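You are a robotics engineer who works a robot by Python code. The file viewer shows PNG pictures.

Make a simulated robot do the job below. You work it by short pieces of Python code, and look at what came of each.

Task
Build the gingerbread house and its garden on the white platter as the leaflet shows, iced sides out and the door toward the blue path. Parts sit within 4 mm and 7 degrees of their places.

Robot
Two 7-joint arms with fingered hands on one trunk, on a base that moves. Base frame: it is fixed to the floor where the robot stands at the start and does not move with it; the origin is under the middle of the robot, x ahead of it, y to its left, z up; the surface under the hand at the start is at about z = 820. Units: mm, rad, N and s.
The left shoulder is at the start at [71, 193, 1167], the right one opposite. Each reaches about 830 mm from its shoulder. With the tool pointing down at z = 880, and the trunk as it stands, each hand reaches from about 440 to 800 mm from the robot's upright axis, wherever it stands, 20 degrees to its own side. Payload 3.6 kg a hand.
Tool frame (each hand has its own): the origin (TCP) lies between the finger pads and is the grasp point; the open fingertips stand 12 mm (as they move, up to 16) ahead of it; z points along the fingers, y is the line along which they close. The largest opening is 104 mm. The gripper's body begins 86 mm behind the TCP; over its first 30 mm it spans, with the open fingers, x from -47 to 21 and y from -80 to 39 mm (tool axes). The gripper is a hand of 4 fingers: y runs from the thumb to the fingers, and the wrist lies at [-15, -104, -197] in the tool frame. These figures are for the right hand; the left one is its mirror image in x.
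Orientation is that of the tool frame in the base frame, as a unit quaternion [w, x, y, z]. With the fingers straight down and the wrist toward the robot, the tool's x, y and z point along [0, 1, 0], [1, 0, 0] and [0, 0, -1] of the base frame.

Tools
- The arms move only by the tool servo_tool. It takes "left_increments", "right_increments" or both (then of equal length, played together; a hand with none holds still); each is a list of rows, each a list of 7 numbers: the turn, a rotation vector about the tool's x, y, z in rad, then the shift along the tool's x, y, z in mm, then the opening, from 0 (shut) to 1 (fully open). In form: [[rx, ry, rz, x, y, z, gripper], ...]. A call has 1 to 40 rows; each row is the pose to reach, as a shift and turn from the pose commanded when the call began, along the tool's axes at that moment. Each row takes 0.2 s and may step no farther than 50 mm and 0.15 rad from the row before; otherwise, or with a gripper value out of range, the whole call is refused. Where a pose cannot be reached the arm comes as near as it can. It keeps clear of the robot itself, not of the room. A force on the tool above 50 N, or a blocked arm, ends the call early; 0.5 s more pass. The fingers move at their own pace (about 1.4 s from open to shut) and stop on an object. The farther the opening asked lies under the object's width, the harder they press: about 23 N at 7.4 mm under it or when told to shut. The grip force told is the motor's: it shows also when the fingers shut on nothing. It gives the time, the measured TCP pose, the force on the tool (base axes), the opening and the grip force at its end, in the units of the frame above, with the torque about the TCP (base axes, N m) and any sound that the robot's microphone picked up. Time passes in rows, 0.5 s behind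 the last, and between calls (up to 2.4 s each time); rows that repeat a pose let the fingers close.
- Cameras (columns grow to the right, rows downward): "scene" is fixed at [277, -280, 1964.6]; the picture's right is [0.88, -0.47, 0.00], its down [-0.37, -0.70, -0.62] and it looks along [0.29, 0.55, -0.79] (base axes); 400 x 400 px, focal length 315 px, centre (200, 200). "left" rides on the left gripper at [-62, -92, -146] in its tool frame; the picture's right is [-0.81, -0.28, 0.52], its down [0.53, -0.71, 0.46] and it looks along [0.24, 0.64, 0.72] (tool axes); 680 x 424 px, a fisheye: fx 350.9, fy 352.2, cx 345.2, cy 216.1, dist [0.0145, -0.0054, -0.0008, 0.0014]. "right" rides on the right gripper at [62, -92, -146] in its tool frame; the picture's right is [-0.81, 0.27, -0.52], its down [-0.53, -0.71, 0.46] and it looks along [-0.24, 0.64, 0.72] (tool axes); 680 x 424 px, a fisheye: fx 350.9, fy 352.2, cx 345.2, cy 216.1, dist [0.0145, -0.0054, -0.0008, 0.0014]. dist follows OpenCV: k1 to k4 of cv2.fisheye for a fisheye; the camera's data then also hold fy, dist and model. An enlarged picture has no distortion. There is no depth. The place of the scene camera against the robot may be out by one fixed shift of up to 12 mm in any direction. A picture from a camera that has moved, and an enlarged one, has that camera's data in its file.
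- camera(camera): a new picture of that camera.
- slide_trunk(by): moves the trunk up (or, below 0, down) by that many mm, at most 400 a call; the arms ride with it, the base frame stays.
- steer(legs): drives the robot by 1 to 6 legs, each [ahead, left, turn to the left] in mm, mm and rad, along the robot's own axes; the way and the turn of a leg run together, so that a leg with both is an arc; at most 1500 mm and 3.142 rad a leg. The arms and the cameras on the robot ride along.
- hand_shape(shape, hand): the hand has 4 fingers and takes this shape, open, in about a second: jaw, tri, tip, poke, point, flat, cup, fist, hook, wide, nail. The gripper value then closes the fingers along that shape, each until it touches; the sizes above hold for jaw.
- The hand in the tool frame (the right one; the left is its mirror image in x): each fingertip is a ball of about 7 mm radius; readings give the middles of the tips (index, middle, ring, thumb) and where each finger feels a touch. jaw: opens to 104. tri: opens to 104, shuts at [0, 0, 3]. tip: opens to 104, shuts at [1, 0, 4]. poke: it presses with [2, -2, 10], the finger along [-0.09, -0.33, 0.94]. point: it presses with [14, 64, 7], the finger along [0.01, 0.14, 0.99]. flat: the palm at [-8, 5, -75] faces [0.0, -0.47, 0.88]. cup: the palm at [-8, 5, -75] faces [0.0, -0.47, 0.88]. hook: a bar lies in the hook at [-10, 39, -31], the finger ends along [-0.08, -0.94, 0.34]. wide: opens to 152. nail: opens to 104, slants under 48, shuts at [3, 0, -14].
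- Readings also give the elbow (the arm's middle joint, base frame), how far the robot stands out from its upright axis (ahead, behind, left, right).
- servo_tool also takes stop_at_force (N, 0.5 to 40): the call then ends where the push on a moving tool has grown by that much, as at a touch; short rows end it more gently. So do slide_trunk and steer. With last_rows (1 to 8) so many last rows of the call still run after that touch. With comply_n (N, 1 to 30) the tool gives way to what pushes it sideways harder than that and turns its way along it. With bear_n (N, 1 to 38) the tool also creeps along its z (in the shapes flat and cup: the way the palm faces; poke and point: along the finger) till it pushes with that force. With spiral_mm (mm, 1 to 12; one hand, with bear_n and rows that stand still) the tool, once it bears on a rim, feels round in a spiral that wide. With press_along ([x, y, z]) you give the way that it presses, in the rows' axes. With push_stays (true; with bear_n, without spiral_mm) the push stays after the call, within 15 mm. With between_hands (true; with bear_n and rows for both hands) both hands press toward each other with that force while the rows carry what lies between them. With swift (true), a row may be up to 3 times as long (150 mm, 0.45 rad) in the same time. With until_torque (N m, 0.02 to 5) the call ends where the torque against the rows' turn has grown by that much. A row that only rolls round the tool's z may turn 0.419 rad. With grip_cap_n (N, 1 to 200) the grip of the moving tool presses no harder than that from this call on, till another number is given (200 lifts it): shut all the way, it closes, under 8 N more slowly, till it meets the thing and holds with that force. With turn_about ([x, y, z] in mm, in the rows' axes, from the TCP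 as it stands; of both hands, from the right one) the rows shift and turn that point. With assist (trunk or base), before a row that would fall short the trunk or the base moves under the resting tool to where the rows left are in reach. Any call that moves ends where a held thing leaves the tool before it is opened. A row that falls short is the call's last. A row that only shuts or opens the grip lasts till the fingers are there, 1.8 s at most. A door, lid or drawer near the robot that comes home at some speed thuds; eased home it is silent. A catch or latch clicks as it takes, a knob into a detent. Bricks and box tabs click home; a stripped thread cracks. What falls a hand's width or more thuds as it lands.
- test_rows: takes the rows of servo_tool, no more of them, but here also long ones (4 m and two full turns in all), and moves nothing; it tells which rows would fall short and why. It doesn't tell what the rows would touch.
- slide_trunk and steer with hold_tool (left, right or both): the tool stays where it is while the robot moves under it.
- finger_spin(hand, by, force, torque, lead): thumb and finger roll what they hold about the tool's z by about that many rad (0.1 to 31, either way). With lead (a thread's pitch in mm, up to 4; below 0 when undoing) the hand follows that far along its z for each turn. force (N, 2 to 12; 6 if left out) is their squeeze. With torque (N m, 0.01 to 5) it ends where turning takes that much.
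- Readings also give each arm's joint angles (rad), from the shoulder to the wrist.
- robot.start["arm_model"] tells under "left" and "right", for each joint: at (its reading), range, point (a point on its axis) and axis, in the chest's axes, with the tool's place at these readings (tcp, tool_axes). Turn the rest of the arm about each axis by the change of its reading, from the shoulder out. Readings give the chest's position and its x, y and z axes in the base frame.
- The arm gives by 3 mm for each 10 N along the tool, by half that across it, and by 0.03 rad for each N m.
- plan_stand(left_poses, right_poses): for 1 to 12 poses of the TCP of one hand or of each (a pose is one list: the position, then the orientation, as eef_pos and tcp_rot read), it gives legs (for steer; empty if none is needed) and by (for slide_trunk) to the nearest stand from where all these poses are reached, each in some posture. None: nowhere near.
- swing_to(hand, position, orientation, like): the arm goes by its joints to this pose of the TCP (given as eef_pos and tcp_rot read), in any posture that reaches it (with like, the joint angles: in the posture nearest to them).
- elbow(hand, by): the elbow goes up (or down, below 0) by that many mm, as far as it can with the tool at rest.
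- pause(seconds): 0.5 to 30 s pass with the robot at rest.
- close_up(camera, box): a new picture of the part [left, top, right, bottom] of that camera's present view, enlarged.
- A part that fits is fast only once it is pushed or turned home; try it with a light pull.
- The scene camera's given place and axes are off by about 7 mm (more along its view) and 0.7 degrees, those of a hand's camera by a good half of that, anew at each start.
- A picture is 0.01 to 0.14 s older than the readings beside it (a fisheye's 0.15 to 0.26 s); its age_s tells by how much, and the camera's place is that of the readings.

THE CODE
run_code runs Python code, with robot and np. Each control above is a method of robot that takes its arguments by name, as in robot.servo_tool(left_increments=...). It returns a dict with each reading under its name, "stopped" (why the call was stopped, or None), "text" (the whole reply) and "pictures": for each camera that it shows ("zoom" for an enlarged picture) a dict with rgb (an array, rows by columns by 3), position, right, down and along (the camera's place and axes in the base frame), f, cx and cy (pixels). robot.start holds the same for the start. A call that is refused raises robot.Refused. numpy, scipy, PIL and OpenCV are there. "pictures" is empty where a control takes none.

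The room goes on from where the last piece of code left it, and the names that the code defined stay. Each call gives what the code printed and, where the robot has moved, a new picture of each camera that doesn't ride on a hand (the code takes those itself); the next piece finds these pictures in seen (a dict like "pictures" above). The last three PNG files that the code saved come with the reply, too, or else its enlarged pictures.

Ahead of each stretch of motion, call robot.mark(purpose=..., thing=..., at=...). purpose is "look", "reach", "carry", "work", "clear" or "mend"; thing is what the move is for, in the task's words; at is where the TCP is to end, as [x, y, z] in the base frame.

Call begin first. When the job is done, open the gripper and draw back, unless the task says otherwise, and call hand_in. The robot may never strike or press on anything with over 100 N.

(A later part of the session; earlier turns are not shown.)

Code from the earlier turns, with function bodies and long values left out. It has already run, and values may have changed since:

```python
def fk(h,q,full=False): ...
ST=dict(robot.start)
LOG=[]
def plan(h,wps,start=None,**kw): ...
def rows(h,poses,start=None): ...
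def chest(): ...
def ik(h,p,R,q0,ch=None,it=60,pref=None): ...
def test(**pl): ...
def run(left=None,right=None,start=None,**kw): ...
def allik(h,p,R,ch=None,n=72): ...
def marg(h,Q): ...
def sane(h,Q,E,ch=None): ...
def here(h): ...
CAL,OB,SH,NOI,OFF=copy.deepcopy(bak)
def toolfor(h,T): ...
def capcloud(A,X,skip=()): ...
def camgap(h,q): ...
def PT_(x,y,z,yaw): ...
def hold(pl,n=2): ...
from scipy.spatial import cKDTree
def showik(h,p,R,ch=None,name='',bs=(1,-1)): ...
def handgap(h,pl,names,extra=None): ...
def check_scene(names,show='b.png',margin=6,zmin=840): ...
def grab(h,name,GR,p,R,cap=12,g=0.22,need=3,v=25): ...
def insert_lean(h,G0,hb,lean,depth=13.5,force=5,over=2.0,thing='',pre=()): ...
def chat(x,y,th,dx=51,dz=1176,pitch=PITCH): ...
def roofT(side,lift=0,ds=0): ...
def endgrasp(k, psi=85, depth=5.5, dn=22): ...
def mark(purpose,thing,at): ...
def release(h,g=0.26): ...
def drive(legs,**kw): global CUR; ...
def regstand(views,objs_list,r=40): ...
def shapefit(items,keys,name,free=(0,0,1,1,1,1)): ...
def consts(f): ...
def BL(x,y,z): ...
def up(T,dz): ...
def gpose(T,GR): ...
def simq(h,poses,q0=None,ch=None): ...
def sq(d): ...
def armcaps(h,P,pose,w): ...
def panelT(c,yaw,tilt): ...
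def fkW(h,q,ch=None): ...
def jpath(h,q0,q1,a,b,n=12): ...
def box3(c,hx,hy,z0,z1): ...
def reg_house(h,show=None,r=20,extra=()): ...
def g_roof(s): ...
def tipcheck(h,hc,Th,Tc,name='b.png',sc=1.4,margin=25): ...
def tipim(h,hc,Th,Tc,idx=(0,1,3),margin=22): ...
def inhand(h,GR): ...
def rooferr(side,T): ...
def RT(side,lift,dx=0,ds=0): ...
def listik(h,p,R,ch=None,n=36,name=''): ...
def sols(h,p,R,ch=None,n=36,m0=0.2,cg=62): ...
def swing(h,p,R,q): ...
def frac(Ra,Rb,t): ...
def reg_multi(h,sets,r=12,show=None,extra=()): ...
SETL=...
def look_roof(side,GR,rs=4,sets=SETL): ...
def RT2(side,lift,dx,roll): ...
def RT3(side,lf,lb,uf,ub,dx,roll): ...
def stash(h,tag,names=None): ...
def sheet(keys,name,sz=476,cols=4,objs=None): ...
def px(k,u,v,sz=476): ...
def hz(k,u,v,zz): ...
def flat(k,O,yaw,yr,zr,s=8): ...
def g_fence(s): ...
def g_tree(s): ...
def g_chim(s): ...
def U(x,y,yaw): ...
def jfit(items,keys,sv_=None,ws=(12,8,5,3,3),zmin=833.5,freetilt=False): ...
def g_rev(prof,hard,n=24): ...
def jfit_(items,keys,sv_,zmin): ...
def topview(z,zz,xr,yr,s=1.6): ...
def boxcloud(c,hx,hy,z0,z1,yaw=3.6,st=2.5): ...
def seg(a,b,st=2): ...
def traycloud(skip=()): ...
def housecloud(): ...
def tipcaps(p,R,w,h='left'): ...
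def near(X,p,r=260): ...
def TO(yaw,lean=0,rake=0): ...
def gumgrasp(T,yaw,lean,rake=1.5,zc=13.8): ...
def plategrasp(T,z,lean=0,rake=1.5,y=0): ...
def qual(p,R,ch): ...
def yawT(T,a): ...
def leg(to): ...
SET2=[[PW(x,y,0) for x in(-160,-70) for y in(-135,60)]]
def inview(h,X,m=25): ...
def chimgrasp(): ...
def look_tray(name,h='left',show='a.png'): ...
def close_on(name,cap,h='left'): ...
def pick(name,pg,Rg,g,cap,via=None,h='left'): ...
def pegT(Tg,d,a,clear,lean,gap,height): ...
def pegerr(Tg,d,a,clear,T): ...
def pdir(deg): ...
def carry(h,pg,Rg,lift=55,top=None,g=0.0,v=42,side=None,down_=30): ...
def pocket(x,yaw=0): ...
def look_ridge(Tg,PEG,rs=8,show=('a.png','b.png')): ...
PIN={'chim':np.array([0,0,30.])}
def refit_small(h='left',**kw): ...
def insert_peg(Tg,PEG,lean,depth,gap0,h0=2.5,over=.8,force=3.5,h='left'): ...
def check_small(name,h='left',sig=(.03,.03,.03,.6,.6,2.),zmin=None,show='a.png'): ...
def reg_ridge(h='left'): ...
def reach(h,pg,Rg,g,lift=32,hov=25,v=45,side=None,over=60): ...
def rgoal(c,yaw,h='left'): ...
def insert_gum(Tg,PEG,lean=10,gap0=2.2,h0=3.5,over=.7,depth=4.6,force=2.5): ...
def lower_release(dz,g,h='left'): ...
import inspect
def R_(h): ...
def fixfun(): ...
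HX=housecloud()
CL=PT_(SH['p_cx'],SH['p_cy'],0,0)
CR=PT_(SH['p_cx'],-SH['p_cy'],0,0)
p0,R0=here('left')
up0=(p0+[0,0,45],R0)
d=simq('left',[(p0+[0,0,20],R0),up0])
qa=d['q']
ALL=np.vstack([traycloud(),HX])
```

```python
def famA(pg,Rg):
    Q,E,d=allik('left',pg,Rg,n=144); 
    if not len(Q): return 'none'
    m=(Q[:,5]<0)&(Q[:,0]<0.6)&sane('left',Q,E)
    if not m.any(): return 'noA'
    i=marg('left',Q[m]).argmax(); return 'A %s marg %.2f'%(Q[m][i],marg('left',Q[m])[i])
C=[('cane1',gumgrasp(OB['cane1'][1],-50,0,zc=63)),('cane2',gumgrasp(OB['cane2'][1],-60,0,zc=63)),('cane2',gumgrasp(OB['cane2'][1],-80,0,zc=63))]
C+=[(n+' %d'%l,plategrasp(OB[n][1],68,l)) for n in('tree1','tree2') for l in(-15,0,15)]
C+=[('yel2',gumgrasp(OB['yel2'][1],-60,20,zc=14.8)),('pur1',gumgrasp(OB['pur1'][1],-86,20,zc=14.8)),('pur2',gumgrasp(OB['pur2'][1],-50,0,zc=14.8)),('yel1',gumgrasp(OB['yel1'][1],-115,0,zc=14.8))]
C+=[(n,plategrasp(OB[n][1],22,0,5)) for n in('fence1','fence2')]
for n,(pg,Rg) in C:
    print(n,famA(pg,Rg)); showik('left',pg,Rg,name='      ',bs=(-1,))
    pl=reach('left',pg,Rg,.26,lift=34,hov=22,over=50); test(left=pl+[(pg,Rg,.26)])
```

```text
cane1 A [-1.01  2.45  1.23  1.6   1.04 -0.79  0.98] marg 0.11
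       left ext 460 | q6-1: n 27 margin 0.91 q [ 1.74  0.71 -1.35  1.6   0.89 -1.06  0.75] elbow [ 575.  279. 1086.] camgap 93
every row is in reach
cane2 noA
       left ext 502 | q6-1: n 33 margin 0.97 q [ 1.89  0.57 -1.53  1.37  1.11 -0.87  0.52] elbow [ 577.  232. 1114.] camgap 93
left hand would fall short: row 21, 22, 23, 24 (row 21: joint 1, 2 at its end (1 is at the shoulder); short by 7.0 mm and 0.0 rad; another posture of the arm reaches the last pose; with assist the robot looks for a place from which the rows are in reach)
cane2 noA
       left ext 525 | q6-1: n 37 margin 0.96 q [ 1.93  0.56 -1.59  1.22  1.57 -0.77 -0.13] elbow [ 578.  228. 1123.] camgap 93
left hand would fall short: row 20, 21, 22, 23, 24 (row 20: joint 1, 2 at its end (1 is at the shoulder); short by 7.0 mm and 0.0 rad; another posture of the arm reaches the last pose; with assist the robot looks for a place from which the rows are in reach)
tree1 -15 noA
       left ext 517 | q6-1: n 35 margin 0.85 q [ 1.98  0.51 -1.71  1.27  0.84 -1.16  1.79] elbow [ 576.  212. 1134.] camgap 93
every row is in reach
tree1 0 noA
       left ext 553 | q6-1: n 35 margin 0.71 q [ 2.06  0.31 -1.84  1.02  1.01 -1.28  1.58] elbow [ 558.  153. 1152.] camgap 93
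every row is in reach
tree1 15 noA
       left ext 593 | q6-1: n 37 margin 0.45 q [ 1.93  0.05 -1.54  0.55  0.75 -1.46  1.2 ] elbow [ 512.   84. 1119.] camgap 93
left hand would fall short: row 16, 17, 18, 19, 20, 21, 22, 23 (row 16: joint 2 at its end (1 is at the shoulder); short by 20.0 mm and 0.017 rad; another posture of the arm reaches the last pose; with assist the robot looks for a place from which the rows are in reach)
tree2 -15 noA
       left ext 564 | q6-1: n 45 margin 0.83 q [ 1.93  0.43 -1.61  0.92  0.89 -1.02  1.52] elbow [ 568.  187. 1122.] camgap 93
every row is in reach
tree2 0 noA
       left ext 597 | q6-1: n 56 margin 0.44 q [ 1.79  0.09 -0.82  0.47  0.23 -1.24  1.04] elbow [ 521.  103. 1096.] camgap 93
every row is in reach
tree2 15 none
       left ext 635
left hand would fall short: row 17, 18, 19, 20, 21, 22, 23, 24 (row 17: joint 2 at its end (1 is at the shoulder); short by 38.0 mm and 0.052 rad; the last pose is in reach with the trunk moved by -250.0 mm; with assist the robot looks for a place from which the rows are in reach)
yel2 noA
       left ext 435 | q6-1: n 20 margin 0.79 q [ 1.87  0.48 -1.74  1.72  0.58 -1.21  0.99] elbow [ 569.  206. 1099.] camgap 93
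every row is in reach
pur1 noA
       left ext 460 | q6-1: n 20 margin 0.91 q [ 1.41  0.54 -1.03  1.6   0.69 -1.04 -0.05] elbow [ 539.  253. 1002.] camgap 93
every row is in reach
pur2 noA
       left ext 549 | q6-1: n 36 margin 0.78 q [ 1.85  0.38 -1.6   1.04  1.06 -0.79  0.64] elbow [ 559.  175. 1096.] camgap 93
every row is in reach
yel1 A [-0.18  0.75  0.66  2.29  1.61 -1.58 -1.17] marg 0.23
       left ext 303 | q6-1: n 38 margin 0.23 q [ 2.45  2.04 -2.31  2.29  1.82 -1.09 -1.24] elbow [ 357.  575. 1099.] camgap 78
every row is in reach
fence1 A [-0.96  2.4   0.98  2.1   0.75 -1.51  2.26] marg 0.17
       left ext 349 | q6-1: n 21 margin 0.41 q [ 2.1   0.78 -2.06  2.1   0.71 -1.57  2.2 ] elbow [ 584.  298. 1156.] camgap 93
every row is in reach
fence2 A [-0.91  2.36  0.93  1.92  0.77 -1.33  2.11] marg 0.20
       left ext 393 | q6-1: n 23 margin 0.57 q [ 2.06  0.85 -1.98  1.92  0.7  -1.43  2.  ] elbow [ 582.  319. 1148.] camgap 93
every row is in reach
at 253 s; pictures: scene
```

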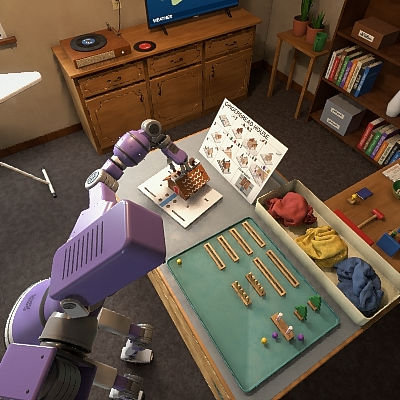

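```python
for n,(pg,Rg) in C:
    pl=reach('left',pg,Rg,.26,lift=34,hov=22,over=50); d=simq('left',pl+[(pg,Rg)]); print(n,sq(d))
pg,Rg=C[4][1]; pl=reach('left',pg,Rg,.26,lift=34,hov=22,over=50); d=simq('left',pl+[(pg,Rg)])
for q,P,ps in zip(d['Q'],d['P'],pl): print(ps[0].round(),q,P[3].round())
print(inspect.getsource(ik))
for L in LOG[-60:]:
    if 'left_joint angles' in L: print(L['clock'],np.round(L['left_joint angles'],2),np.round(L['left_eef_pos']),L['left_elbow'],L['chest position'])
```

```text
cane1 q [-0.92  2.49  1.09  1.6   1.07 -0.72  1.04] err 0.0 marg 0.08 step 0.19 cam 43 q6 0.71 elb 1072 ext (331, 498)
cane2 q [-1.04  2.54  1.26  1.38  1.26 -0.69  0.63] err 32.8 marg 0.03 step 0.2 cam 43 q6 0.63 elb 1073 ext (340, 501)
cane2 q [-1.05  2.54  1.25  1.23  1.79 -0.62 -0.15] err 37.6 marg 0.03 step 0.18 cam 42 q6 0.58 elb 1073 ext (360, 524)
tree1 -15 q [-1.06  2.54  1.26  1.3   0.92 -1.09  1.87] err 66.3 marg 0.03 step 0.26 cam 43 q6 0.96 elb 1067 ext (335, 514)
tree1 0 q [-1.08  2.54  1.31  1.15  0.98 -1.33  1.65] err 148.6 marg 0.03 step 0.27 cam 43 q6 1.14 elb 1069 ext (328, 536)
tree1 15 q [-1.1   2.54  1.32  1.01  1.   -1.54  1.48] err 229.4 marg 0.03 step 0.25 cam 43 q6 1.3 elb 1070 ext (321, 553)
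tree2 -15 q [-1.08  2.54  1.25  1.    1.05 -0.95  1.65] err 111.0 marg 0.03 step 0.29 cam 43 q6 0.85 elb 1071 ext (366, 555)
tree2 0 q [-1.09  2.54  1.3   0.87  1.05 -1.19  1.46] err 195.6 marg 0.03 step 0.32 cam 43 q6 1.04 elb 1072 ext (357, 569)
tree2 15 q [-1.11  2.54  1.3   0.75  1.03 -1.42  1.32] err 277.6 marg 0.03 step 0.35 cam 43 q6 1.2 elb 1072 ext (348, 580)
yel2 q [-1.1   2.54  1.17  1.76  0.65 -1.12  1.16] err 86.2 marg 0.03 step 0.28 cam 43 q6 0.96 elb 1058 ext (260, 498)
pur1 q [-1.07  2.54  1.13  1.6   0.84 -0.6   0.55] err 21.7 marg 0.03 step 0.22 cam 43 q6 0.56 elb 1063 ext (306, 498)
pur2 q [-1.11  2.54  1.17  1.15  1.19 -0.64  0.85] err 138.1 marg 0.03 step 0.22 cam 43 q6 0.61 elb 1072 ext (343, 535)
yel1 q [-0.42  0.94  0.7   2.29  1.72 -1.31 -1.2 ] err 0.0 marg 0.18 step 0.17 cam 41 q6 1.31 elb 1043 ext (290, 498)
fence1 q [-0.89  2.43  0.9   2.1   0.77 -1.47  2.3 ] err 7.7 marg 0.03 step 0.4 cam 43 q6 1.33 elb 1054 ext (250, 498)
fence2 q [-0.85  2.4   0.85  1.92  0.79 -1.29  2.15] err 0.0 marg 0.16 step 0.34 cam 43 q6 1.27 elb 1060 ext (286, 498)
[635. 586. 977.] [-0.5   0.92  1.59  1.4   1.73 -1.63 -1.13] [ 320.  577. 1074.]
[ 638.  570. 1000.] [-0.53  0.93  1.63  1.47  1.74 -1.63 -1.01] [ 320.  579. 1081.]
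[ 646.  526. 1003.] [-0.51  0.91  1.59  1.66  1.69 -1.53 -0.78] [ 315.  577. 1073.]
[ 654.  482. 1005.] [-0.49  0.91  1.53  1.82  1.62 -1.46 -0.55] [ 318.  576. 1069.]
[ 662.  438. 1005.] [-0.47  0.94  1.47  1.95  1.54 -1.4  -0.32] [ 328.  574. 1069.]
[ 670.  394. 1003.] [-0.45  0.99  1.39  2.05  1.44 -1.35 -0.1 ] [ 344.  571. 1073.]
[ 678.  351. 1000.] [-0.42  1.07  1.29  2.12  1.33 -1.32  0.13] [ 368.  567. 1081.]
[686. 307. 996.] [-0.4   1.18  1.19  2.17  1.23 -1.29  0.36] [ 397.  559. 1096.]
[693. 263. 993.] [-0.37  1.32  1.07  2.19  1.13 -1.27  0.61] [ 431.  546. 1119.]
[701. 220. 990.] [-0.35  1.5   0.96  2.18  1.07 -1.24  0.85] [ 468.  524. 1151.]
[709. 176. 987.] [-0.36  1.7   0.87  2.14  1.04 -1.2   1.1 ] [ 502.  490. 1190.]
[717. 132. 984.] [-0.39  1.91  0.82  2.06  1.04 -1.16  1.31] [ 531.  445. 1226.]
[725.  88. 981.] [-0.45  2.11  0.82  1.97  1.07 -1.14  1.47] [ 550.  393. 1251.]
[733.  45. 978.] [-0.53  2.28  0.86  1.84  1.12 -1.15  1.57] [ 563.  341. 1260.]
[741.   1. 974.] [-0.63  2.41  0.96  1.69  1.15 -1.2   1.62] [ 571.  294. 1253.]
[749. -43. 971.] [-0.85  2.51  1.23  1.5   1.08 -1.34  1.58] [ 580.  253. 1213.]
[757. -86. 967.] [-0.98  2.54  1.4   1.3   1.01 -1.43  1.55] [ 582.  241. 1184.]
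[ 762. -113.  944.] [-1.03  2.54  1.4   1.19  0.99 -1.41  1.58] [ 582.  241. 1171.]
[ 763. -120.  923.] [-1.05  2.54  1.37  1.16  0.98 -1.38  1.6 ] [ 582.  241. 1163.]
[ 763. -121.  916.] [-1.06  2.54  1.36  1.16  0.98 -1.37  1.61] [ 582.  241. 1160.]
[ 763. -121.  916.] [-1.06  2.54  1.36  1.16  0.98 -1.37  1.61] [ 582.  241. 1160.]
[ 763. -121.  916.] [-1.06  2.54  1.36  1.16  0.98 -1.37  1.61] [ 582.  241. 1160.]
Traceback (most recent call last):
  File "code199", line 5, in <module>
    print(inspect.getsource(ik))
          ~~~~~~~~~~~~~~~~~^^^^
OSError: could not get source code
at 253 s; pictures: none, as the robot has not moved
```

```python
for L in LOG[-45:]:
    if 'left_joint angles' in L: print(L['clock'],np.round(L['left_joint angles'],2),np.round(L['left_eef_pos']),L['left_elbow'],L['chest position'])
pg,Rg=C[4][1]; pl=reach('left',pg,Rg,.26,lift=34,hov=22,over=50)
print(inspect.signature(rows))
r=robot.test_rows(left_increments=rows('left',pl+[(pg,Rg,.26)])); print({k:v for k,v in r.items() if k!='pictures'})
```

```text
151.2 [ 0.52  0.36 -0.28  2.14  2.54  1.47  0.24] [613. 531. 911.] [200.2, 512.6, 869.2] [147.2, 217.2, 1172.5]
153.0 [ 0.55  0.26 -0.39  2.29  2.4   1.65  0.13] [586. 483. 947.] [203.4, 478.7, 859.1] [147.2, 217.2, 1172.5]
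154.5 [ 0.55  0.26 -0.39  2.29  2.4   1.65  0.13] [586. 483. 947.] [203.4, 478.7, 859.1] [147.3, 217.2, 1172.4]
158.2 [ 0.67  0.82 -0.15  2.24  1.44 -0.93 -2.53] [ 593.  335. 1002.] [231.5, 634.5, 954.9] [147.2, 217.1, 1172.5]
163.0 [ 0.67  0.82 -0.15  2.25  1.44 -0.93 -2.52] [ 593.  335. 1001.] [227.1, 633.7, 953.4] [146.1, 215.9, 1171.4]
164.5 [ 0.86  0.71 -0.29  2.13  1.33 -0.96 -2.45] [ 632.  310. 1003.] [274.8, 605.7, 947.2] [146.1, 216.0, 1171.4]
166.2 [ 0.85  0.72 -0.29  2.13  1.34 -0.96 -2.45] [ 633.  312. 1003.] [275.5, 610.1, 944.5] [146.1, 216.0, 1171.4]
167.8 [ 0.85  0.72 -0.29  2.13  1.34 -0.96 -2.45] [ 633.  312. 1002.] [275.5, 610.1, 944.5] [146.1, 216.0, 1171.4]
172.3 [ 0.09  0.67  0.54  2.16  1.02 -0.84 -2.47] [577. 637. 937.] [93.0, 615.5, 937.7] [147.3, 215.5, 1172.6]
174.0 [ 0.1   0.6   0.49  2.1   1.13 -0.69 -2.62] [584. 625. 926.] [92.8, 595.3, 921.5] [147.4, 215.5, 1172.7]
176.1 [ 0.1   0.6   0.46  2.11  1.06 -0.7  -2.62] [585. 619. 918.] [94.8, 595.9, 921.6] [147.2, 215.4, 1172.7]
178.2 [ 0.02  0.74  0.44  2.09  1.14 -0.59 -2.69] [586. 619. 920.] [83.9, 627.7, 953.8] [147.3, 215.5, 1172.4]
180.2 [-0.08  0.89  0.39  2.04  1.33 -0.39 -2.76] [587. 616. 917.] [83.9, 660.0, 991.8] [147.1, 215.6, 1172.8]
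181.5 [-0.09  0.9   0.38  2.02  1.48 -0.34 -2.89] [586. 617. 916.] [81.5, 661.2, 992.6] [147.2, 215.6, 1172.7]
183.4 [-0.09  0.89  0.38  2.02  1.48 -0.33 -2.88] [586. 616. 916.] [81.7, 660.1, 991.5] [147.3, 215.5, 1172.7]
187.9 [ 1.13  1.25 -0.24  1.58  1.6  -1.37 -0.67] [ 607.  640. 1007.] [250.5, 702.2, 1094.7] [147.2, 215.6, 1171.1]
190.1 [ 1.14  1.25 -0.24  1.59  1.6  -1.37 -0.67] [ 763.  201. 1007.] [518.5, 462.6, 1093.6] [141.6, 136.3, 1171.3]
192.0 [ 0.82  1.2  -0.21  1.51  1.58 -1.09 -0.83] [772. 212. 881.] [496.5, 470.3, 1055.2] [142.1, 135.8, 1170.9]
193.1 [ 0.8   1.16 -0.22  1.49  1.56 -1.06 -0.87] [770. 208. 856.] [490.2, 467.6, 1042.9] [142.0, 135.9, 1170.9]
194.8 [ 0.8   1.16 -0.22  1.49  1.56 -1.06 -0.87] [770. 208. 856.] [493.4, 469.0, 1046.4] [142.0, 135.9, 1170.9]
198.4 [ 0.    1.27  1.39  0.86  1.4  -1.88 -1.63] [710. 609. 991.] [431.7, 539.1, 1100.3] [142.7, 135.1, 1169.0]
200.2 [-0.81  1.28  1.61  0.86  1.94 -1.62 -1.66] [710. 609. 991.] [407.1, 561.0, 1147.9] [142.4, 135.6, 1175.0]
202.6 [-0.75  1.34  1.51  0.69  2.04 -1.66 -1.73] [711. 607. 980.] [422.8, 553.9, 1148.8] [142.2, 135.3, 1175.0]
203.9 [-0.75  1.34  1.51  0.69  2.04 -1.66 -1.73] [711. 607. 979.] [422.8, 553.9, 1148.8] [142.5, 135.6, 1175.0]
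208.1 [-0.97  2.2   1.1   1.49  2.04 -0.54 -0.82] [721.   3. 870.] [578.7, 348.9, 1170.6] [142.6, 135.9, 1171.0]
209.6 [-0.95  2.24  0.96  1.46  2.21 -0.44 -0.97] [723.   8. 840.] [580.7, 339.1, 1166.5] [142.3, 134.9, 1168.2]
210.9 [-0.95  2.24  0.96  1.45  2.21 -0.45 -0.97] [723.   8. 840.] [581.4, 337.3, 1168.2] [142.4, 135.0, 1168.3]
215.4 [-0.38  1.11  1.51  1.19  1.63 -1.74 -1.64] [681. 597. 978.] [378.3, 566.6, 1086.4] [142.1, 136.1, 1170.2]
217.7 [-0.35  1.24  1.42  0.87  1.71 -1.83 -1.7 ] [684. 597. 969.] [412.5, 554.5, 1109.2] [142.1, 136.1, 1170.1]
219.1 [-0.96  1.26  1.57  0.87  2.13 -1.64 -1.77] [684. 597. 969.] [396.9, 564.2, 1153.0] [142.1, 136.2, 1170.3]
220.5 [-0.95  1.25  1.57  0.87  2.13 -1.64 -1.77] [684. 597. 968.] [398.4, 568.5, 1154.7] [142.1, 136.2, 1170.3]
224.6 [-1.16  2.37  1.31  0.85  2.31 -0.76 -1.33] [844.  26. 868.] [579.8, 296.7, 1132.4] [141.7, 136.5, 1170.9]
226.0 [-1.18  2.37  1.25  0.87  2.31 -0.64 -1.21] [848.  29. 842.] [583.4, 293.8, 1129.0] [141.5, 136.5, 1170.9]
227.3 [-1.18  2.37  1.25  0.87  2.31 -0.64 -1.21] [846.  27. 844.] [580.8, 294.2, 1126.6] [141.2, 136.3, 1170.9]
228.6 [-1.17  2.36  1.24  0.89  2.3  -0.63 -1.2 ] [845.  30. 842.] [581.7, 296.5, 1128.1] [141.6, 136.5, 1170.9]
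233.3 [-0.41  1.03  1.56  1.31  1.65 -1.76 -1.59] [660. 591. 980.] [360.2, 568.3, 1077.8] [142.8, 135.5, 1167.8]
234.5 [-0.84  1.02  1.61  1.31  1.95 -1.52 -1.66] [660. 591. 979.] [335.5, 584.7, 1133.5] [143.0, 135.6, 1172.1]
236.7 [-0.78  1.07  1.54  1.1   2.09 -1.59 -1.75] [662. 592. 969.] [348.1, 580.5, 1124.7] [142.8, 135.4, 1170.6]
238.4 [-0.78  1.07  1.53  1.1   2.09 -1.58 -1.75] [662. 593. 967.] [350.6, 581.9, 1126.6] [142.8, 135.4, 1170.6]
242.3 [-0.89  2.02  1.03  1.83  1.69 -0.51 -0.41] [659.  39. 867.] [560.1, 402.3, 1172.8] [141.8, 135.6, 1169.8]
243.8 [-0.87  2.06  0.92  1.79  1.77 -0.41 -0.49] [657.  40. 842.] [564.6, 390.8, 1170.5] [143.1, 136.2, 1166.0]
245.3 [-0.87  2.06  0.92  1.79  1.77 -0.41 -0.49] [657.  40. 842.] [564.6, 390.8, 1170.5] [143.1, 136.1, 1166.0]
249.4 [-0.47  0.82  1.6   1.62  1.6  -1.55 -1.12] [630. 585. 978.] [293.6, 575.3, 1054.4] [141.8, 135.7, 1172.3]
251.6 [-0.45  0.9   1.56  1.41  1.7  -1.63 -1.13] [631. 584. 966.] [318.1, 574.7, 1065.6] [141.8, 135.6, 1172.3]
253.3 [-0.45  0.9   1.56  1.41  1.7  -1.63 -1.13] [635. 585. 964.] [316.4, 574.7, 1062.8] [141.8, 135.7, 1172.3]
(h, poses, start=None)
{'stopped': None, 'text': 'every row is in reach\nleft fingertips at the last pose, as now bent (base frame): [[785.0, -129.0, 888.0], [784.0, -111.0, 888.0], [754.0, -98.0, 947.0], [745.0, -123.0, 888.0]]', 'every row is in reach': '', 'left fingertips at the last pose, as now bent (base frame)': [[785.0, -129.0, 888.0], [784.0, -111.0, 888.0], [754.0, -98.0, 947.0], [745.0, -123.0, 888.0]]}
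at 253 s; pictures: scene
```

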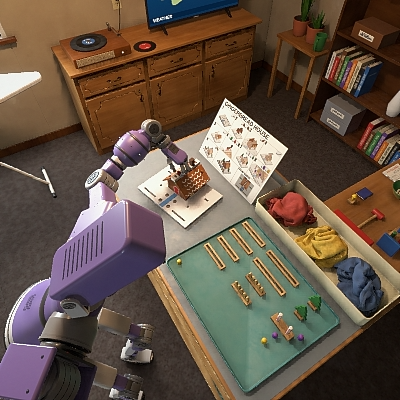

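```python
def tst(pl,h='left'): return robot.test_rows(**{h+'_increments':rows(h,pl)})['text'].split('\n')[0]
PROBE=plategrasp(OB['tree1'][1],68,0)
def probe(pl):
    a=pl[-1]; ex=[(a[0]+(PROBE[0]+[0,0,40]-a[0])*t,frac(a[1],PROBE[1],t),a[2]) for t in np.linspace(0,1,8)[1:]]
    return tst(list(pl[:-2])+ex)
p0,R0=here('left')
for yaw in(-50,-40,-30,-20):
  pg,Rg=gumgrasp(OB['cane1'][1],yaw,0,zc=63); ph=pg+[0,0,22]
  for xm,zm,ym in((650,990,None),(620,975,None),(590,960,None),(650,990,-20),(620,975,-20)):
    Rm=frac(R0,Rg,.8) if ym is None else TO(ym,0,1.5)
    w=[(p0+[0,0,34],R0,.24,14),(np.array([p0[0]-5,470,1003]),frac(R0,Rm,.4),.26,60),(np.array([xm,230,zm]),Rm,.26,100),(ph+[0,12,45],Rg,.26,35),(ph,Rg,.26)]
    pl=hold(plan('left',w,v=45,w=.12,acc=2,dec=3))
    print(yaw,xm,zm,ym,len(pl),tst(pl)[:40],'|',probe(pl)[:110])
```

```text
-50 650 990 None 22 every row is in reach | left hand would fall short: row 24, 25, 26, 27 (row 24: joint 1, 2 at its end (1 is at the shoulder); short by
-50 620 975 None 22 every row is in reach | left hand would fall short: row 24, 25, 26, 27 (row 24: joint 1, 2 at its end (1 is at the shoulder); short by
-50 590 960 None 22 every row is in reach | left hand would fall short: row 24, 25, 26, 27 (row 24: joint 1, 2 at its end (1 is at the shoulder); short by
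-50 650 990 -20 22 every row is in reach | left hand would fall short: row 24, 25, 26, 27 (row 24: joint 1, 2 at its end (1 is at the shoulder); short by
-50 620 975 -20 22 every row is in reach | left hand would fall short: row 24, 25, 26, 27 (row 24: joint 1, 2 at its end (1 is at the shoulder); short by
-40 650 990 None 22 every row is in reach | left hand would fall short: row 23, 24, 25, 26, 27 (row 23: joint 1, 2 at its end (1 is at the shoulder); shor
-40 620 975 None 22 every row is in reach | left hand would fall short: row 23, 24, 25, 26, 27 (row 23: joint 1, 2 at its end (1 is at the shoulder); shor
-40 590 960 None 22 every row is in reach | left hand would fall short: row 23, 24, 25, 26, 27 (row 23: joint 1, 2 at its end (1 is at the shoulder); shor
-40 650 990 -20 22 every row is in reach | left hand would fall short: row 23, 24, 25, 26, 27 (row 23: joint 1, 2 at its end (1 is at the shoulder); shor
-40 620 975 -20 22 every row is in reach | left hand would fall short: row 23, 24, 25, 26, 27 (row 23: joint 1, 2 at its end (1 is at the shoulder); shor
-30 650 990 None 22 every row is in reach | left hand would fall short: row 23, 24, 25, 26, 27 (row 23: joint 1, 2 at its end (1 is at the shoulder); shor
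-30 620 975 None 22 every row is in reach | left hand would fall short: row 23, 24, 25, 26, 27 (row 23: joint 1, 2 at its end (1 is at the shoulder); shor
-30 590 960 None 22 every row is in reach | left hand would fall short: row 23, 24, 25, 26, 27 (row 23: joint 1, 2 at its end (1 is at the shoulder); shor
-30 650 990 -20 22 every row is in reach | left hand would fall short: row 23, 24, 25, 26, 27 (row 23: joint 1, 2 at its end (1 is at the shoulder); shor
-30 620 975 -20 22 every row is in reach | left hand would fall short: row 23, 24, 25, 26, 27 (row 23: joint 1, 2 at its end (1 is at the shoulder); shor
-20 650 990 None 22 every row is in reach | left hand would fall short: row 21, 22, 23, 24, 25, 26, 27 (row 21: joint 1, 2 at its end (1 is at the shoulde
-20 620 975 None 22 every row is in reach | left hand would fall short: row 21, 22, 23, 24, 25, 26, 27 (row 21: joint 1, 2 at its end (1 is at the shoulde
-20 590 960 None 22 left hand would fall short: row 10 (row  | left hand would fall short: row 10 (row 10: joint 4 at its end (1 is at the shoulder); short by 22.0 mm and 0.
-20 650 990 -20 22 every row is in reach | left hand would fall short: row 21, 22, 23, 24, 25, 26, 27 (row 21: joint 1, 2 at its end (1 is at the shoulde
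-20 620 975 -20 22 every row is in reach | left hand would fall short: row 21, 22, 23, 24, 25, 26, 27 (row 21: joint 1, 2 at its end (1 is at the shoulde
at 253 s; pictures: scene
```

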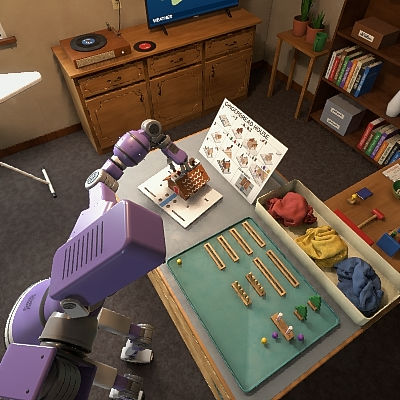

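```python
pg,Rg=gumgrasp(OB['cane1'][1],-50,0,zc=63); ph=pg+[0,0,22]
up0=(p0+[0,-6,42],R0); qa=simq('left',[(p0+[0,0,20],R0),up0])['q']
res_=[]
for ye in(250,150,60):
  for xe in(680,740):
    for ze in(1000,1040):
      pe=np.array([xe,ye,ze],float); Re=Rg
      Q,E,dd=allik('left',pe,Re,n=72); m=(Q[:,5]<0)&(Q[:,0]>0.3)&(Q[:,0]<1.8)&sane('left',Q,E)&(Q[:,1]>.6)
      for q,e in zip(Q[m],E[m]):
        J=jpath('left',qa,q,up0,(pe,Re),n=12); P=np.array([j[0] for j in J])
        gap=min(capcloud(tipcaps(j[0],j[1],27),HX[::6])[0] for j in J[1:6])
        rest=plan('left',[(ph+[0,12,45],Rg,.26,35),(ph,Rg,.26)],start=(pe,Re,.26),v=45,w=.12,acc=2,dec=3) if False else [(pe+(ph+[0,0,40]-pe)*t,Rg) for t in np.linspace(0,1,9)[1:]]+[(ph,Rg)]
        d=simq('left',rest,q0=q)
        res_.append((round(P[:,2].min()),ye,xe,ze,q,e.round(),round(gap),round(max(np.degrees(np.arccos(-j[1][2,2])) for j in J)),d['q'],d['marg'],P[6].round()))
for ye in(250,150,60):
    for r_ in sorted([r_ for r_ in res_ if r_[1]==ye and r_[9]>.5],key=lambda r_:-r_[0])[:5]: print(*r_)
```

```text
986 250 740 1040 [ 1.03  1.74 -0.44  1.79  1.8  -0.97 -0.1 ] [ 458.  527. 1211.] 38 6 [ 1.49  0.6  -0.9   1.62  0.75 -1.3   0.54] 0.58 [ 744.  287. 1010.]
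984 250 740 1000 [ 0.86  1.8  -0.46  1.82  1.85 -0.77 -0.14] [ 457.  524. 1228.] 40 5 [ 1.48  0.59 -0.88  1.62  0.74 -1.31  0.53] 0.59 [747. 278. 995.]
982 250 740 1040 [ 0.58  1.34  0.37  1.79  1.47 -1.39 -0.07] [ 480.  506. 1104.] 21 5 [ 1.5   0.6  -0.91  1.62  0.76 -1.29  0.55] 0.59 [719. 388. 989.]
981 250 740 1040 [ 1.26  1.68 -0.61  1.79  1.74 -1.03 -0.09] [ 461.  527. 1193.] 38 6 [ 1.55  0.63 -0.98  1.62  0.79 -1.26  0.59] 0.61 [ 742.  282. 1008.]
979 250 740 1000 [ 1.02  1.75 -0.56  1.82  1.78 -0.84 -0.11] [ 458.  528. 1209.] 39 5 [ 1.5   0.6  -0.9   1.62  0.75 -1.3   0.54] 0.6 [746. 279. 992.]
953 150 740 1040 [ 1.51  1.32 -0.68  1.81  1.4  -1.28  0.18] [ 523.  464. 1132.] 24 10 [ 1.61  0.66 -1.08  1.62  0.83 -1.21  0.63] 0.67 [732. 282. 969.]
952 150 740 1040 [ 1.73  1.37 -0.95  1.81  1.45 -1.21  0.19] [ 521.  470. 1150.] 27 10 [ 1.69  0.69 -1.21  1.62  0.88 -1.16  0.69] 0.67 [735. 255. 975.]
950 150 740 1040 [ 1.38  1.27 -0.5   1.81  1.35 -1.35  0.17] [ 526.  457. 1115.] 19 9 [ 1.57  0.64 -1.01  1.62  0.8  -1.25  0.6 ] 0.64 [728. 303. 963.]
947 150 740 1040 [ 1.3   1.21 -0.36  1.81  1.31 -1.41  0.15] [ 528.  448. 1098.] 16 10 [ 1.54  0.63 -0.97  1.62  0.79 -1.27  0.58] 0.59 [723. 319. 956.]
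946 150 740 1000 [ 1.64  1.39 -0.98  1.83  1.41 -1.09  0.2 ] [ 516.  476. 1145.] 27 9 [ 1.68  0.69 -1.19  1.62  0.87 -1.16  0.68] 0.66 [738. 255. 960.]
934 60 680 1040 [ 1.71  1.15 -0.88  1.98  1.23 -1.37  0.52] [ 553.  414. 1127.] 21 14 [ 1.68  0.69 -1.18  1.62  0.87 -1.17  0.68] 0.56 [710. 242. 952.]
931 60 680 1040 [ 1.59  1.1  -0.73  1.98  1.19 -1.44  0.49] [ 554.  405. 1109.] 18 14 [ 1.63  0.67 -1.11  1.62  0.84 -1.2   0.65] 0.56 [706. 261. 944.]
926 60 680 1000 [ 1.64  1.18 -0.94  2.    1.18 -1.26  0.54] [ 547.  423. 1119.] 20 12 [ 1.67  0.69 -1.18  1.62  0.87 -1.17  0.67] 0.54 [712. 242. 936.]
926 60 680 1040 [ 1.5   1.04 -0.6   1.98  1.15 -1.51  0.46] [ 554.  396. 1091.] 16 14 [ 1.6   0.66 -1.06  1.62  0.82 -1.22  0.62] 0.52 [701. 277. 936.]
923 60 680 1000 [ 1.5   1.13 -0.77  2.    1.14 -1.33  0.51] [ 546.  417. 1100.] 17 12 [ 1.62  0.67 -1.1   1.62  0.84 -1.21  0.64] 0.54 [709. 262. 930.]
at 253 s; pictures: none, as the robot has not moved
```

```python
pe=np.array([735,225,1032.]); Re=Rg
Q,E,dd=allik('left',pe,Re,n=144); m=(Q[:,5]<0)&(Q[:,0]>0.3)&(Q[:,0]<1.8)&sane('left',Q,E)&(Q[:,1]>.6)
qe=Q[m][np.abs(Q[m][:,0]-1.35).argmin()]; J=jpath('left',qa,qe,up0,(pe,Re),n=12)
print(qe,np.array([j[0] for j in J]).round(),[round(capcloud(tipcaps(j[0],j[1],27),HX[::4])[0]) for j in J])
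assert min(j[0][2] for j in J)>968
mark('clear','red gumdrop',up0[0])
pl=plan('left',[(p0+[0,0,20],R0,.24,8),(up0[0],R0,.26)],v=22,acc=1.5,dec=1)
run(left=pl)
mark('reach','candy cane',pg)
r=swing('left',pe,Re,qe)
```

```text
[ 1.13  1.63 -0.47  1.84  1.65 -1.04  0.01] [[ 635.  580. 1007.]
 [ 666.  527.  989.]
 [ 692.  473.  981.]
 [ 712.  421.  979.]
 [ 726.  372.  984.]
 [ 735.  328.  991.]
 [ 740.  291. 1000.]
 [ 742.  261. 1009.]
 [ 742.  239. 1018.]
 [ 741.  225. 1024.]
 [ 739.  219. 1029.]
 [ 737.  219. 1032.]
 [ 735.  225. 1032.]] [32, 34, 76, 115, 156, 192, 226, 256, 282, 300, 307, 309, 304]
t 254.6 rows 4 stopped: None left joints allow a turn about the tool's z of: [1.047, -2.618]
left pos [ 635.32  578.42 1007.26] F [0.7, -0.2, 0.4] T [-0.01, 0.01, 0.06] w 28.9 gf 0.1 q [-0.52  0.95  1.67  1.44  1.73 -1.68 -1.06] elb [326.6, 578.2, 1079.1]
   off target [ 0.32 -1.49  0.02] [ 0.19 -0.28  0.14]
t 258.3 None
left pos [ 735.82  226.58 1031.65] F [0.7, 0.3, -0.3] T [0.0, 0.03, -0.02] w 28.6 gf 0.2 q [ 1.09  1.64 -0.42  1.84  1.66 -1.04  0.01] elb [471.4, 518.7, 1182.6]
   off target [ 0.82  1.58 -0.35] [0.12 0.02 0.1 ]
at 258 s; pictures: scene
```

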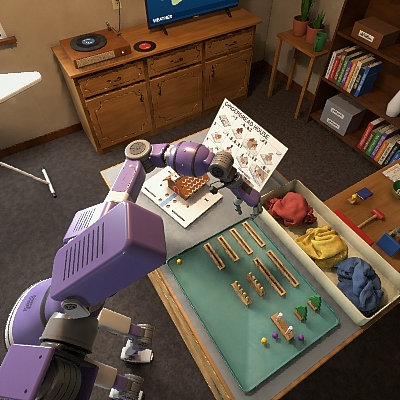

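```python
pg,Rg=gumgrasp(OB['cane1'][1],-50,0,zc=63); ph=pg+[0,0,22]
pl=hold(plan('left',[(ph+[2,14,42],Rg,.26,35),(ph,Rg,.26)],v=45,w=.12,acc=2,dec=3))
print(sq(simq('left',pl)),probe(pl)); TX=traycloud()
print([round(capcloud(tipcaps(ps[0],ps[1],27),TX[::2])[0]) for ps in pl])
run(left=pl)
look_tray('cane1')
```

```text
q [ 1.55  0.63 -0.98  1.62  0.79 -1.27  0.58] err 0.0 marg 0.6 step 0.16 cam 93 q6 1.09 elb 1038 ext (395, 457) every row is in reach
[163, 164, 147, 128, 115, 105, 86, 58, 35, 19, 15, 15, 15]
t 260.9 rows 13 stopped: None left_mean force: [-0.03, 0.16, 0.11] | right_mean force: [-0.03, 0.31, 0.06] | left joints allow a turn about the tool's z of: [1.571, -2.094]
left pos [ 679.4  -100.92  913.64] F [0.6, -0.2, -0.5] T [0.01, 0.0, 0.01] w 28.6 gf 0.1 q [ 1.46  0.56 -0.81  1.63  0.71 -1.36  0.5 ] elb [549.5, 256.3, 1017.6]
   off target [-1.85 -0.57  2.36] [ 0.12  0.08 -0.01]
register left n 46 inl 0.70 hand is off its reading by [-0.46 -1.91 -0.16] [-0.  0. -0.]
register left n 706 inl 0.79 hand is off its reading by [-0.77 -1.71  0.36] [-0.11  0.29 -0.11]
fit cane1 (with cane2,pur1,yel2,pur2) n 50 of 50 med 0.56 inl 0.76 rot [-0.  0.  0.] t [-0.06 -0.01  0.  ] sd [0.01 0.01 0.01] [0.14 0.06 0.01]
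at 261 s; pictures: scene, a.png
```

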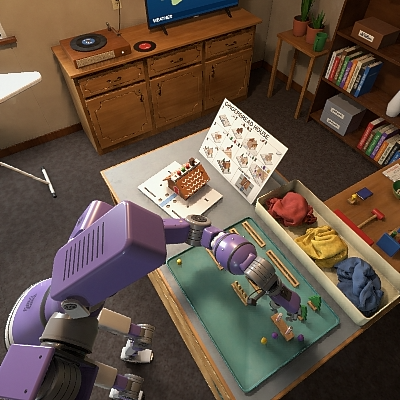

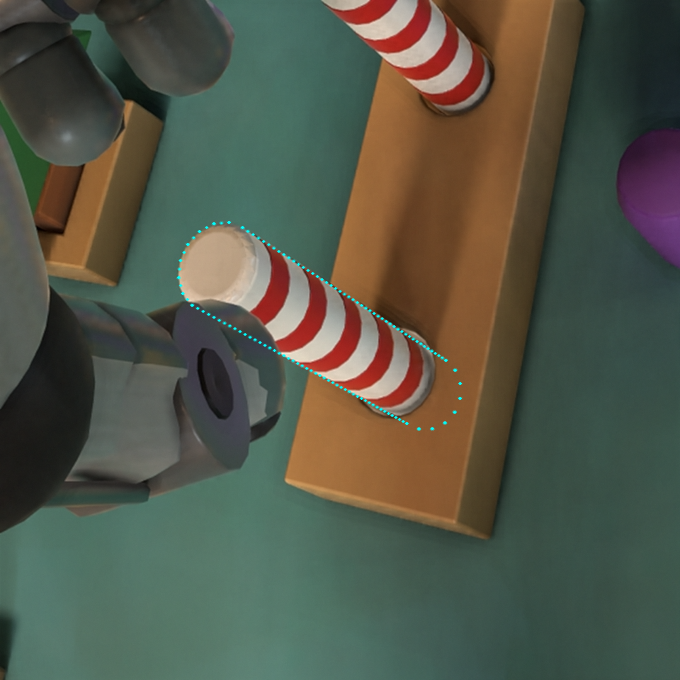

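```python
pg,Rg=gumgrasp(OB['cane1'][1],-50,0,zc=63); PIN['cane1']=np.array([0,0,63.]); print(PIN)
pick('cane1',pg,Rg,.26,8)
T=refit_small(zmin=836); print(T)
```

```text
{'chim': array([ 0.,  0., 30.]), 'green': array([ 0.,  0., 15.]), 'yel1': array([ 0. ,  0. , 13.8]), 'yel2': array([ 0. ,  0. , 13.8]), 'pur1': array([ 0. ,  0. , 13.8]), 'pur2': array([ 0. ,  0. , 13.8]), 'red1': array([ 0. ,  0. , 14.8]), 'red2': array([ 0. ,  0. , 13.8]), 'cane1': array([ 0.,  0., 63.])}
t 262.2 rows 4 stopped: None left joints allow a turn about the tool's z of: [1.571, -1.396]
left pos [684.5  -99.74 888.43] F [0.5, -0.9, 1.0] T [0.01, 0.02, 0.0] w 28.6 gf 0.1 q [ 1.42  0.57 -0.84  1.61  0.69 -1.28  0.51] elb [544.4, 263.5, 1009.3]
   off target [ 3.3   0.62 -0.85] [-0.16 -0.51  0.04]
closed t 263.7 touch [[-5.4, 3.8, 3.9], [4.3, 2.7, 4.2], None, [0.6, -5.4, 3.0]] w 3.8 gf 5.0 F [-0.3, 0.0, 0.1]
fit held cane1 n 40 of 40 med 0.42 inl 0.85 rot [-0.48 -0.82 -0.3 ] t [ 0.23 -0.   -0.02] sd [0.56 1.97 3.3 ] [0.88 0.31 1.11]
   axis in tool [ 0.02  0.07 -1.  ] pinch point off [ 0.18 -0.31 -0.38] turned by [ 2.74 -1.52  3.48] tilt 2.6
   pinch centre in tool [0.13 0.49 3.16] touch y 1.08 -> shift along view 0.41
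(array([[ 1.  , -0.  ,  0.04],
       [ 0.  ,  1.  , -0.02],
       [-0.04,  0.02,  1.  ]]), array([682.79, -98.87, 822.33]))
at 264 s; pictures: scene, a.png
```

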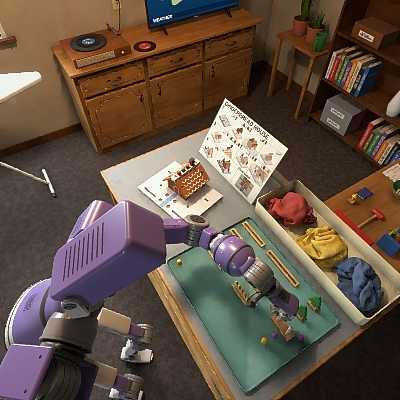

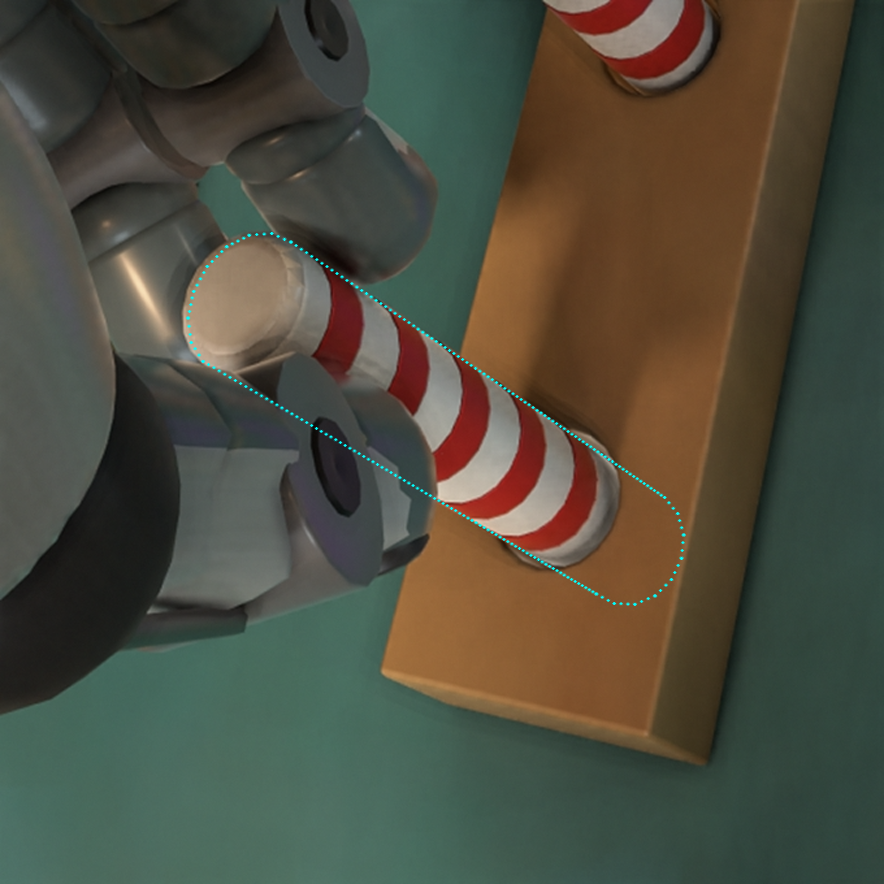

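```python
print(SETL,SET2)
CP=dict(d=pdir(-170),a=5.95,clear=.45)
for yaw in(-40,-30,-22):
    Tg=rgoal(CR[1],yaw); ph,Rh=toolfor('left',pegT(Tg,lean=10,gap=1.8,height=7,**CP))
    pl=carry('left',ph,Rh,lift=95,top=985,down_=45)
    d=simq('left',pl); gaps=[]
    for (l,g_,z_),w_ in(((10,1.8,3),6),((10,-.7,-1.5),6),((0,.45,-4),6),((0,.45,-11),6),((0,.45,-11),20)):
        pp,RR=toolfor('left',pegT(Tg,lean=l,gap=g_,height=z_,**CP)); gaps.append(round(capcloud(tipcaps(pp,RR,w_),near(HX,pp))[0],1))
    print(yaw,sq(d),'cam end',round(camgap('left',d['q'])),'gaps',gaps,len(pl),tst(pl))
```

```text
[[array([542.93, 516.94, 837.42]), array([491.48, 678.97, 837.42]), array([614.41, 539.64, 837.42]), array([562.97, 701.67, 837.42])], [array([611.28, 585.86, 837.42]), array([611.28, 585.86, 893.42]), array([595.54, 635.42, 837.42]), array([595.54, 635.42, 893.42]), array([733.28, 624.59, 837.42]), array([733.28, 624.59, 893.42]), array([717.54, 674.15, 837.42]), array([717.54, 674.15, 893.42]), array([639.22, 725.87, 837.42])]] [[array([563.65, 418.6 , 837.42]), array([504.65, 604.46, 837.42]), array([649.43, 445.84, 837.42]), array([590.43, 631.7 , 837.42])]]
-40 q [ 1.85  2.42 -1.78  2.05  1.99 -0.43 -0.83] err 0.0 marg 0.12 step 0.44 cam 93 q6 0.2 elb 1015 ext (278, 460) cam end 93 gaps [17.8, 17.7, 7.2, 3.5, 4.8] 22 every row is in reach
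-30 q [ 1.34  2.37 -1.7   2.13  1.16  0.08  0.3 ] err 0.0 marg 0.09 step 0.21 cam 93 q6 0.08 elb 1015 ext (266, 460) cam end 93 gaps [19.2, 16.7, 8.7, 5.1, 7.4] 22 every row is in reach
-22 q [ 1.58  2.41 -1.76  2.19  0.7  -0.15  0.77] err 0.0 marg 0.05 step 0.21 cam 93 q6 0.11 elb 1015 ext (256, 460) cam end 93 gaps [18.3, 15.5, 9.9, 6.0, 9.3] 22 every row is in reach
at 264 s; pictures: scene
```

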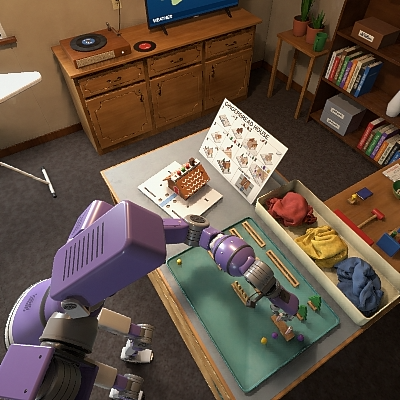

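```python
for q,P,ps in zip(d['Q'],d['P'],pl): print(ps[0].round(),q,P[3].round())
for dd_ in(-170,-130,-90):
  for yaw in(-40,-25):
    CP=dict(d=pdir(dd_),a=5.95,clear=.45)
    Tg=rgoal(CR[1],yaw); ph,Rh=toolfor('left',pegT(Tg,lean=10,gap=1.8,height=7,**CP))
    for side in(None,[680,300,960],[730,300,960],[600,330,940]):
        pl=carry('left',ph,Rh,lift=75,top=965,down_=35,side=side)
        d=simq('left',pl); print(dd_,yaw,side,sq(d),d['P'][-1][3].round())
```

```text
[ 685. -100.  897.] [ 1.45  0.57 -0.85  1.6   0.71 -1.29  0.51] [ 549.  264. 1015.]
[684. -98. 922.] [ 1.49  0.59 -0.85  1.62  0.74 -1.34  0.52] [ 555.  263. 1028.]
[684. -91. 960.] [ 1.57  0.61 -0.85  1.67  0.78 -1.41  0.55] [ 563.  265. 1047.]
[680. -63. 984.] [ 1.59  0.7  -0.85  1.78  0.82 -1.47  0.61] [ 568.  289. 1060.]
[676. -23. 984.] [ 1.56  0.83 -0.84  1.91  0.85 -1.47  0.67] [ 566.  330. 1065.]
[671.  17. 984.] [ 1.52  0.96 -0.83  2.04  0.87 -1.46  0.73] [ 559.  371. 1075.]
[666.  58. 984.] [ 1.48  1.11 -0.82  2.14  0.9  -1.42  0.78] [ 547.  413. 1088.]
[661.  98. 984.] [ 1.43  1.26 -0.8   2.24  0.93 -1.36  0.83] [ 528.  453. 1107.]
[657. 138. 984.] [ 1.36  1.44 -0.78  2.32  0.95 -1.26  0.87] [ 502.  492. 1136.]
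[652. 178. 985.] [ 1.3   1.64 -0.78  2.38  0.97 -1.11  0.93] [ 469.  525. 1176.]
[647. 218. 985.] [ 1.27  1.85 -0.85  2.43  0.96 -0.94  0.98] [ 430.  546. 1219.]
[642. 258. 985.] [ 1.29  2.02 -0.96  2.45  0.93 -0.78  1.  ] [ 389.  557. 1252.]
[638. 298. 983.] [ 1.34  2.16 -1.1   2.46  0.89 -0.64  0.99] [ 351.  564. 1272.]
[633. 338. 979.] [ 1.38  2.27 -1.23  2.44  0.87 -0.52  0.94] [ 317.  567. 1283.]
[628. 377. 974.] [ 1.41  2.36 -1.35  2.41  0.87 -0.4   0.87] [ 290.  567. 1289.]
[624. 417. 967.] [ 1.41  2.43 -1.45  2.35  0.88 -0.27  0.8 ] [ 270.  565. 1296.]
[619. 456. 959.] [ 1.39  2.47 -1.54  2.28  0.88 -0.14  0.75] [ 259.  561. 1303.]
[616. 479. 937.] [ 1.47  2.45 -1.66  2.22  0.82 -0.11  0.73] [ 256.  569. 1284.]
[616. 481. 917.] [ 1.56  2.42 -1.74  2.2   0.76 -0.14  0.72] [ 255.  578. 1261.]
[616. 481. 911.] [ 1.59  2.41 -1.76  2.19  0.73 -0.15  0.74] [ 255.  580. 1255.]
[616. 481. 911.] [ 1.58  2.41 -1.76  2.19  0.71 -0.15  0.75] [ 255.  580. 1255.]
[616. 481. 911.] [ 1.58  2.41 -1.76  2.19  0.7  -0.15  0.77] [ 256.  580. 1256.]
-170 -40 None q [ 1.01  2.34 -1.61  2.05  1.04  0.37  0.4 ] err 0.0 marg 0.13 step 0.22 cam 93 q6 0.05 elb 1016 ext (279, 460) [ 340.  536. 1330.]
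-170 -40 [680, 300, 960] q [ 0.91  2.33 -1.58  2.05  1.16  0.44  0.31] err 0.0 marg 0.14 step 0.26 cam 93 q6 0.01 elb 1016 ext (314, 460) [ 355.  526. 1338.]
-170 -40 [730, 300, 960] q [ 1.85  2.42 -1.78  2.05  2.   -0.42 -0.84] err 0.0 marg 0.13 step 0.3 cam 93 q6 0.23 elb 1015 ext (345, 460) [ 239.  591. 1202.]
-170 -40 [600, 330, 940] q [ 1.21  2.35 -1.66  2.05  0.65  0.26  0.72] err 0.0 marg 0.04 step 0.22 cam 93 q6 0.05 elb 1016 ext (254, 460) [ 311.  556. 1308.]
-170 -25 None q [ 1.5   2.4  -1.74  2.17  0.56 -0.07  0.9 ] err 0.0 marg 0.07 step 0.22 cam 93 q6 0.03 elb 1016 ext (260, 460) [ 267.  575. 1270.]
-170 -25 [680, 300, 960] q [ 1.5   2.4  -1.74  2.17  0.57 -0.07  0.89] err 0.0 marg 0.13 step 0.2 cam 93 q6 0.03 elb 1016 ext (295, 460) [ 267.  575. 1270.]
-170 -25 [730, 300, 960] q [ 1.51  2.4  -1.74  2.17  0.67 -0.07  0.79] err 0.0 marg 0.13 step 0.16 cam 93 q6 0.03 elb 1015 ext (318, 460) [ 265.  576. 1268.]
-170 -25 [600, 330, 940] q [ 1.48  2.39 -1.74  2.17  0.38 -0.06  1.09] err 26.0 marg 0.03 step 0.22 cam 93 q6 0.03 elb 1016 ext (250, 460) [ 269.  574. 1273.]
-130 -40 None q [ 1.66  2.34 -1.67  2.07  1.86 -0.42 -0.6 ] err 0.0 marg 0.18 step 0.33 cam 93 q6 0.32 elb 1015 ext (290, 460) [ 272.  586. 1235.]
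-130 -40 [680, 300, 960] q [ 1.66  2.34 -1.67  2.07  1.85 -0.42 -0.6 ] err 0.0 marg 0.2 step 0.28 cam 93 q6 0.35 elb 1015 ext (323, 460) [ 272.  586. 1235.]
-130 -40 [730, 300, 960] q [ 1.67  2.34 -1.67  2.07  1.85 -0.42 -0.59] err 0.0 marg 0.2 step 0.2 cam 93 q6 0.4 elb 1015 ext (349, 460) [ 271.  587. 1234.]
-130 -40 [600, 330, 940] q [ 0.86  2.34 -1.46  2.07  1.04  0.28  0.49] err 0.0 marg 0.07 step 0.26 cam 93 q6 0.06 elb 1015 ext (261, 460) [ 364.  517. 1346.]
-130 -25 None q [ 1.41  2.35 -1.62  2.18  0.92 -0.21  0.6 ] err 0.0 marg 0.11 step 0.2 cam 93 q6 0.16 elb 1015 ext (271, 460) [ 290.  570. 1282.]
-130 -25 [680, 300, 960] q [ 1.4   2.35 -1.62  2.18  0.92 -0.21  0.6 ] err 0.0 marg 0.16 step 0.18 cam 93 q6 0.16 elb 1015 ext (302, 460) [ 290.  570. 1282.]
-130 -25 [730, 300, 960] q [ 1.43  2.35 -1.63  2.18  0.97 -0.22  0.55] err 0.0 marg 0.17 step 0.14 cam 93 q6 0.18 elb 1015 ext (321, 460) [ 287.  572. 1278.]
-130 -25 [600, 330, 940] q [ 1.34  2.35 -1.6   2.18  0.77 -0.17  0.79] err 13.4 marg 0.03 step 0.21 cam 93 q6 0.12 elb 1015 ext (250, 460) [ 298.  565. 1292.]
-90 -40 None q [ 1.69  2.27 -1.61  1.99  1.86 -0.6  -0.53] err 0.0 marg 0.26 step 0.21 cam 93 q6 0.56 elb 1015 ext (311, 460) [ 293.  588. 1225.]
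-90 -40 [680, 300, 960] q [ 1.68  2.27 -1.6   1.99  1.86 -0.6  -0.53] err 0.0 marg 0.27 step 0.19 cam 93 q6 0.56 elb 1015 ext (339, 460) [ 294.  587. 1227.]
-90 -40 [730, 300, 960] q [ 1.67  2.27 -1.6   1.99  1.86 -0.59 -0.53] err 0.0 marg 0.28 step 0.15 cam 93 q6 0.58 elb 1015 ext (370, 460) [ 294.  587. 1228.]
-90 -40 [600, 330, 940] q [ 1.65  2.26 -1.6   1.99  1.88 -0.58 -0.54] err 0.0 marg 0.12 step 0.32 cam 93 q6 0.36 elb 1015 ext (276, 460) [ 296.  586. 1232.]
-90 -25 None q [ 1.39  2.3  -1.53  2.11  1.43 -0.35  0.18] err 0.0 marg 0.19 step 0.19 cam 93 q6 0.35 elb 1015 ext (292, 460) [ 307.  570. 1277.]
-90 -25 [680, 300, 960] q [ 1.38  2.3  -1.52  2.11  1.43 -0.34  0.18] err 0.0 marg 0.23 step 0.18 cam 93 q6 0.34 elb 1015 ext (321, 460) [ 308.  569. 1280.]
-90 -25 [730, 300, 960] q [ 1.4   2.3  -1.53  2.11  1.43 -0.35  0.18] err 0.0 marg 0.23 step 0.14 cam 93 q6 0.35 elb 1015 ext (342, 460) [ 307.  571. 1277.]
-90 -25 [600, 330, 940] q [ 1.14  2.31 -1.45  2.11  1.41 -0.17  0.28] err 0.0 marg 0.06 step 0.25 cam 93 q6 0.15 elb 1015 ext (257, 460) [ 333.  548. 1315.]
at 264 s; pictures: none, as the robot has not moved
```

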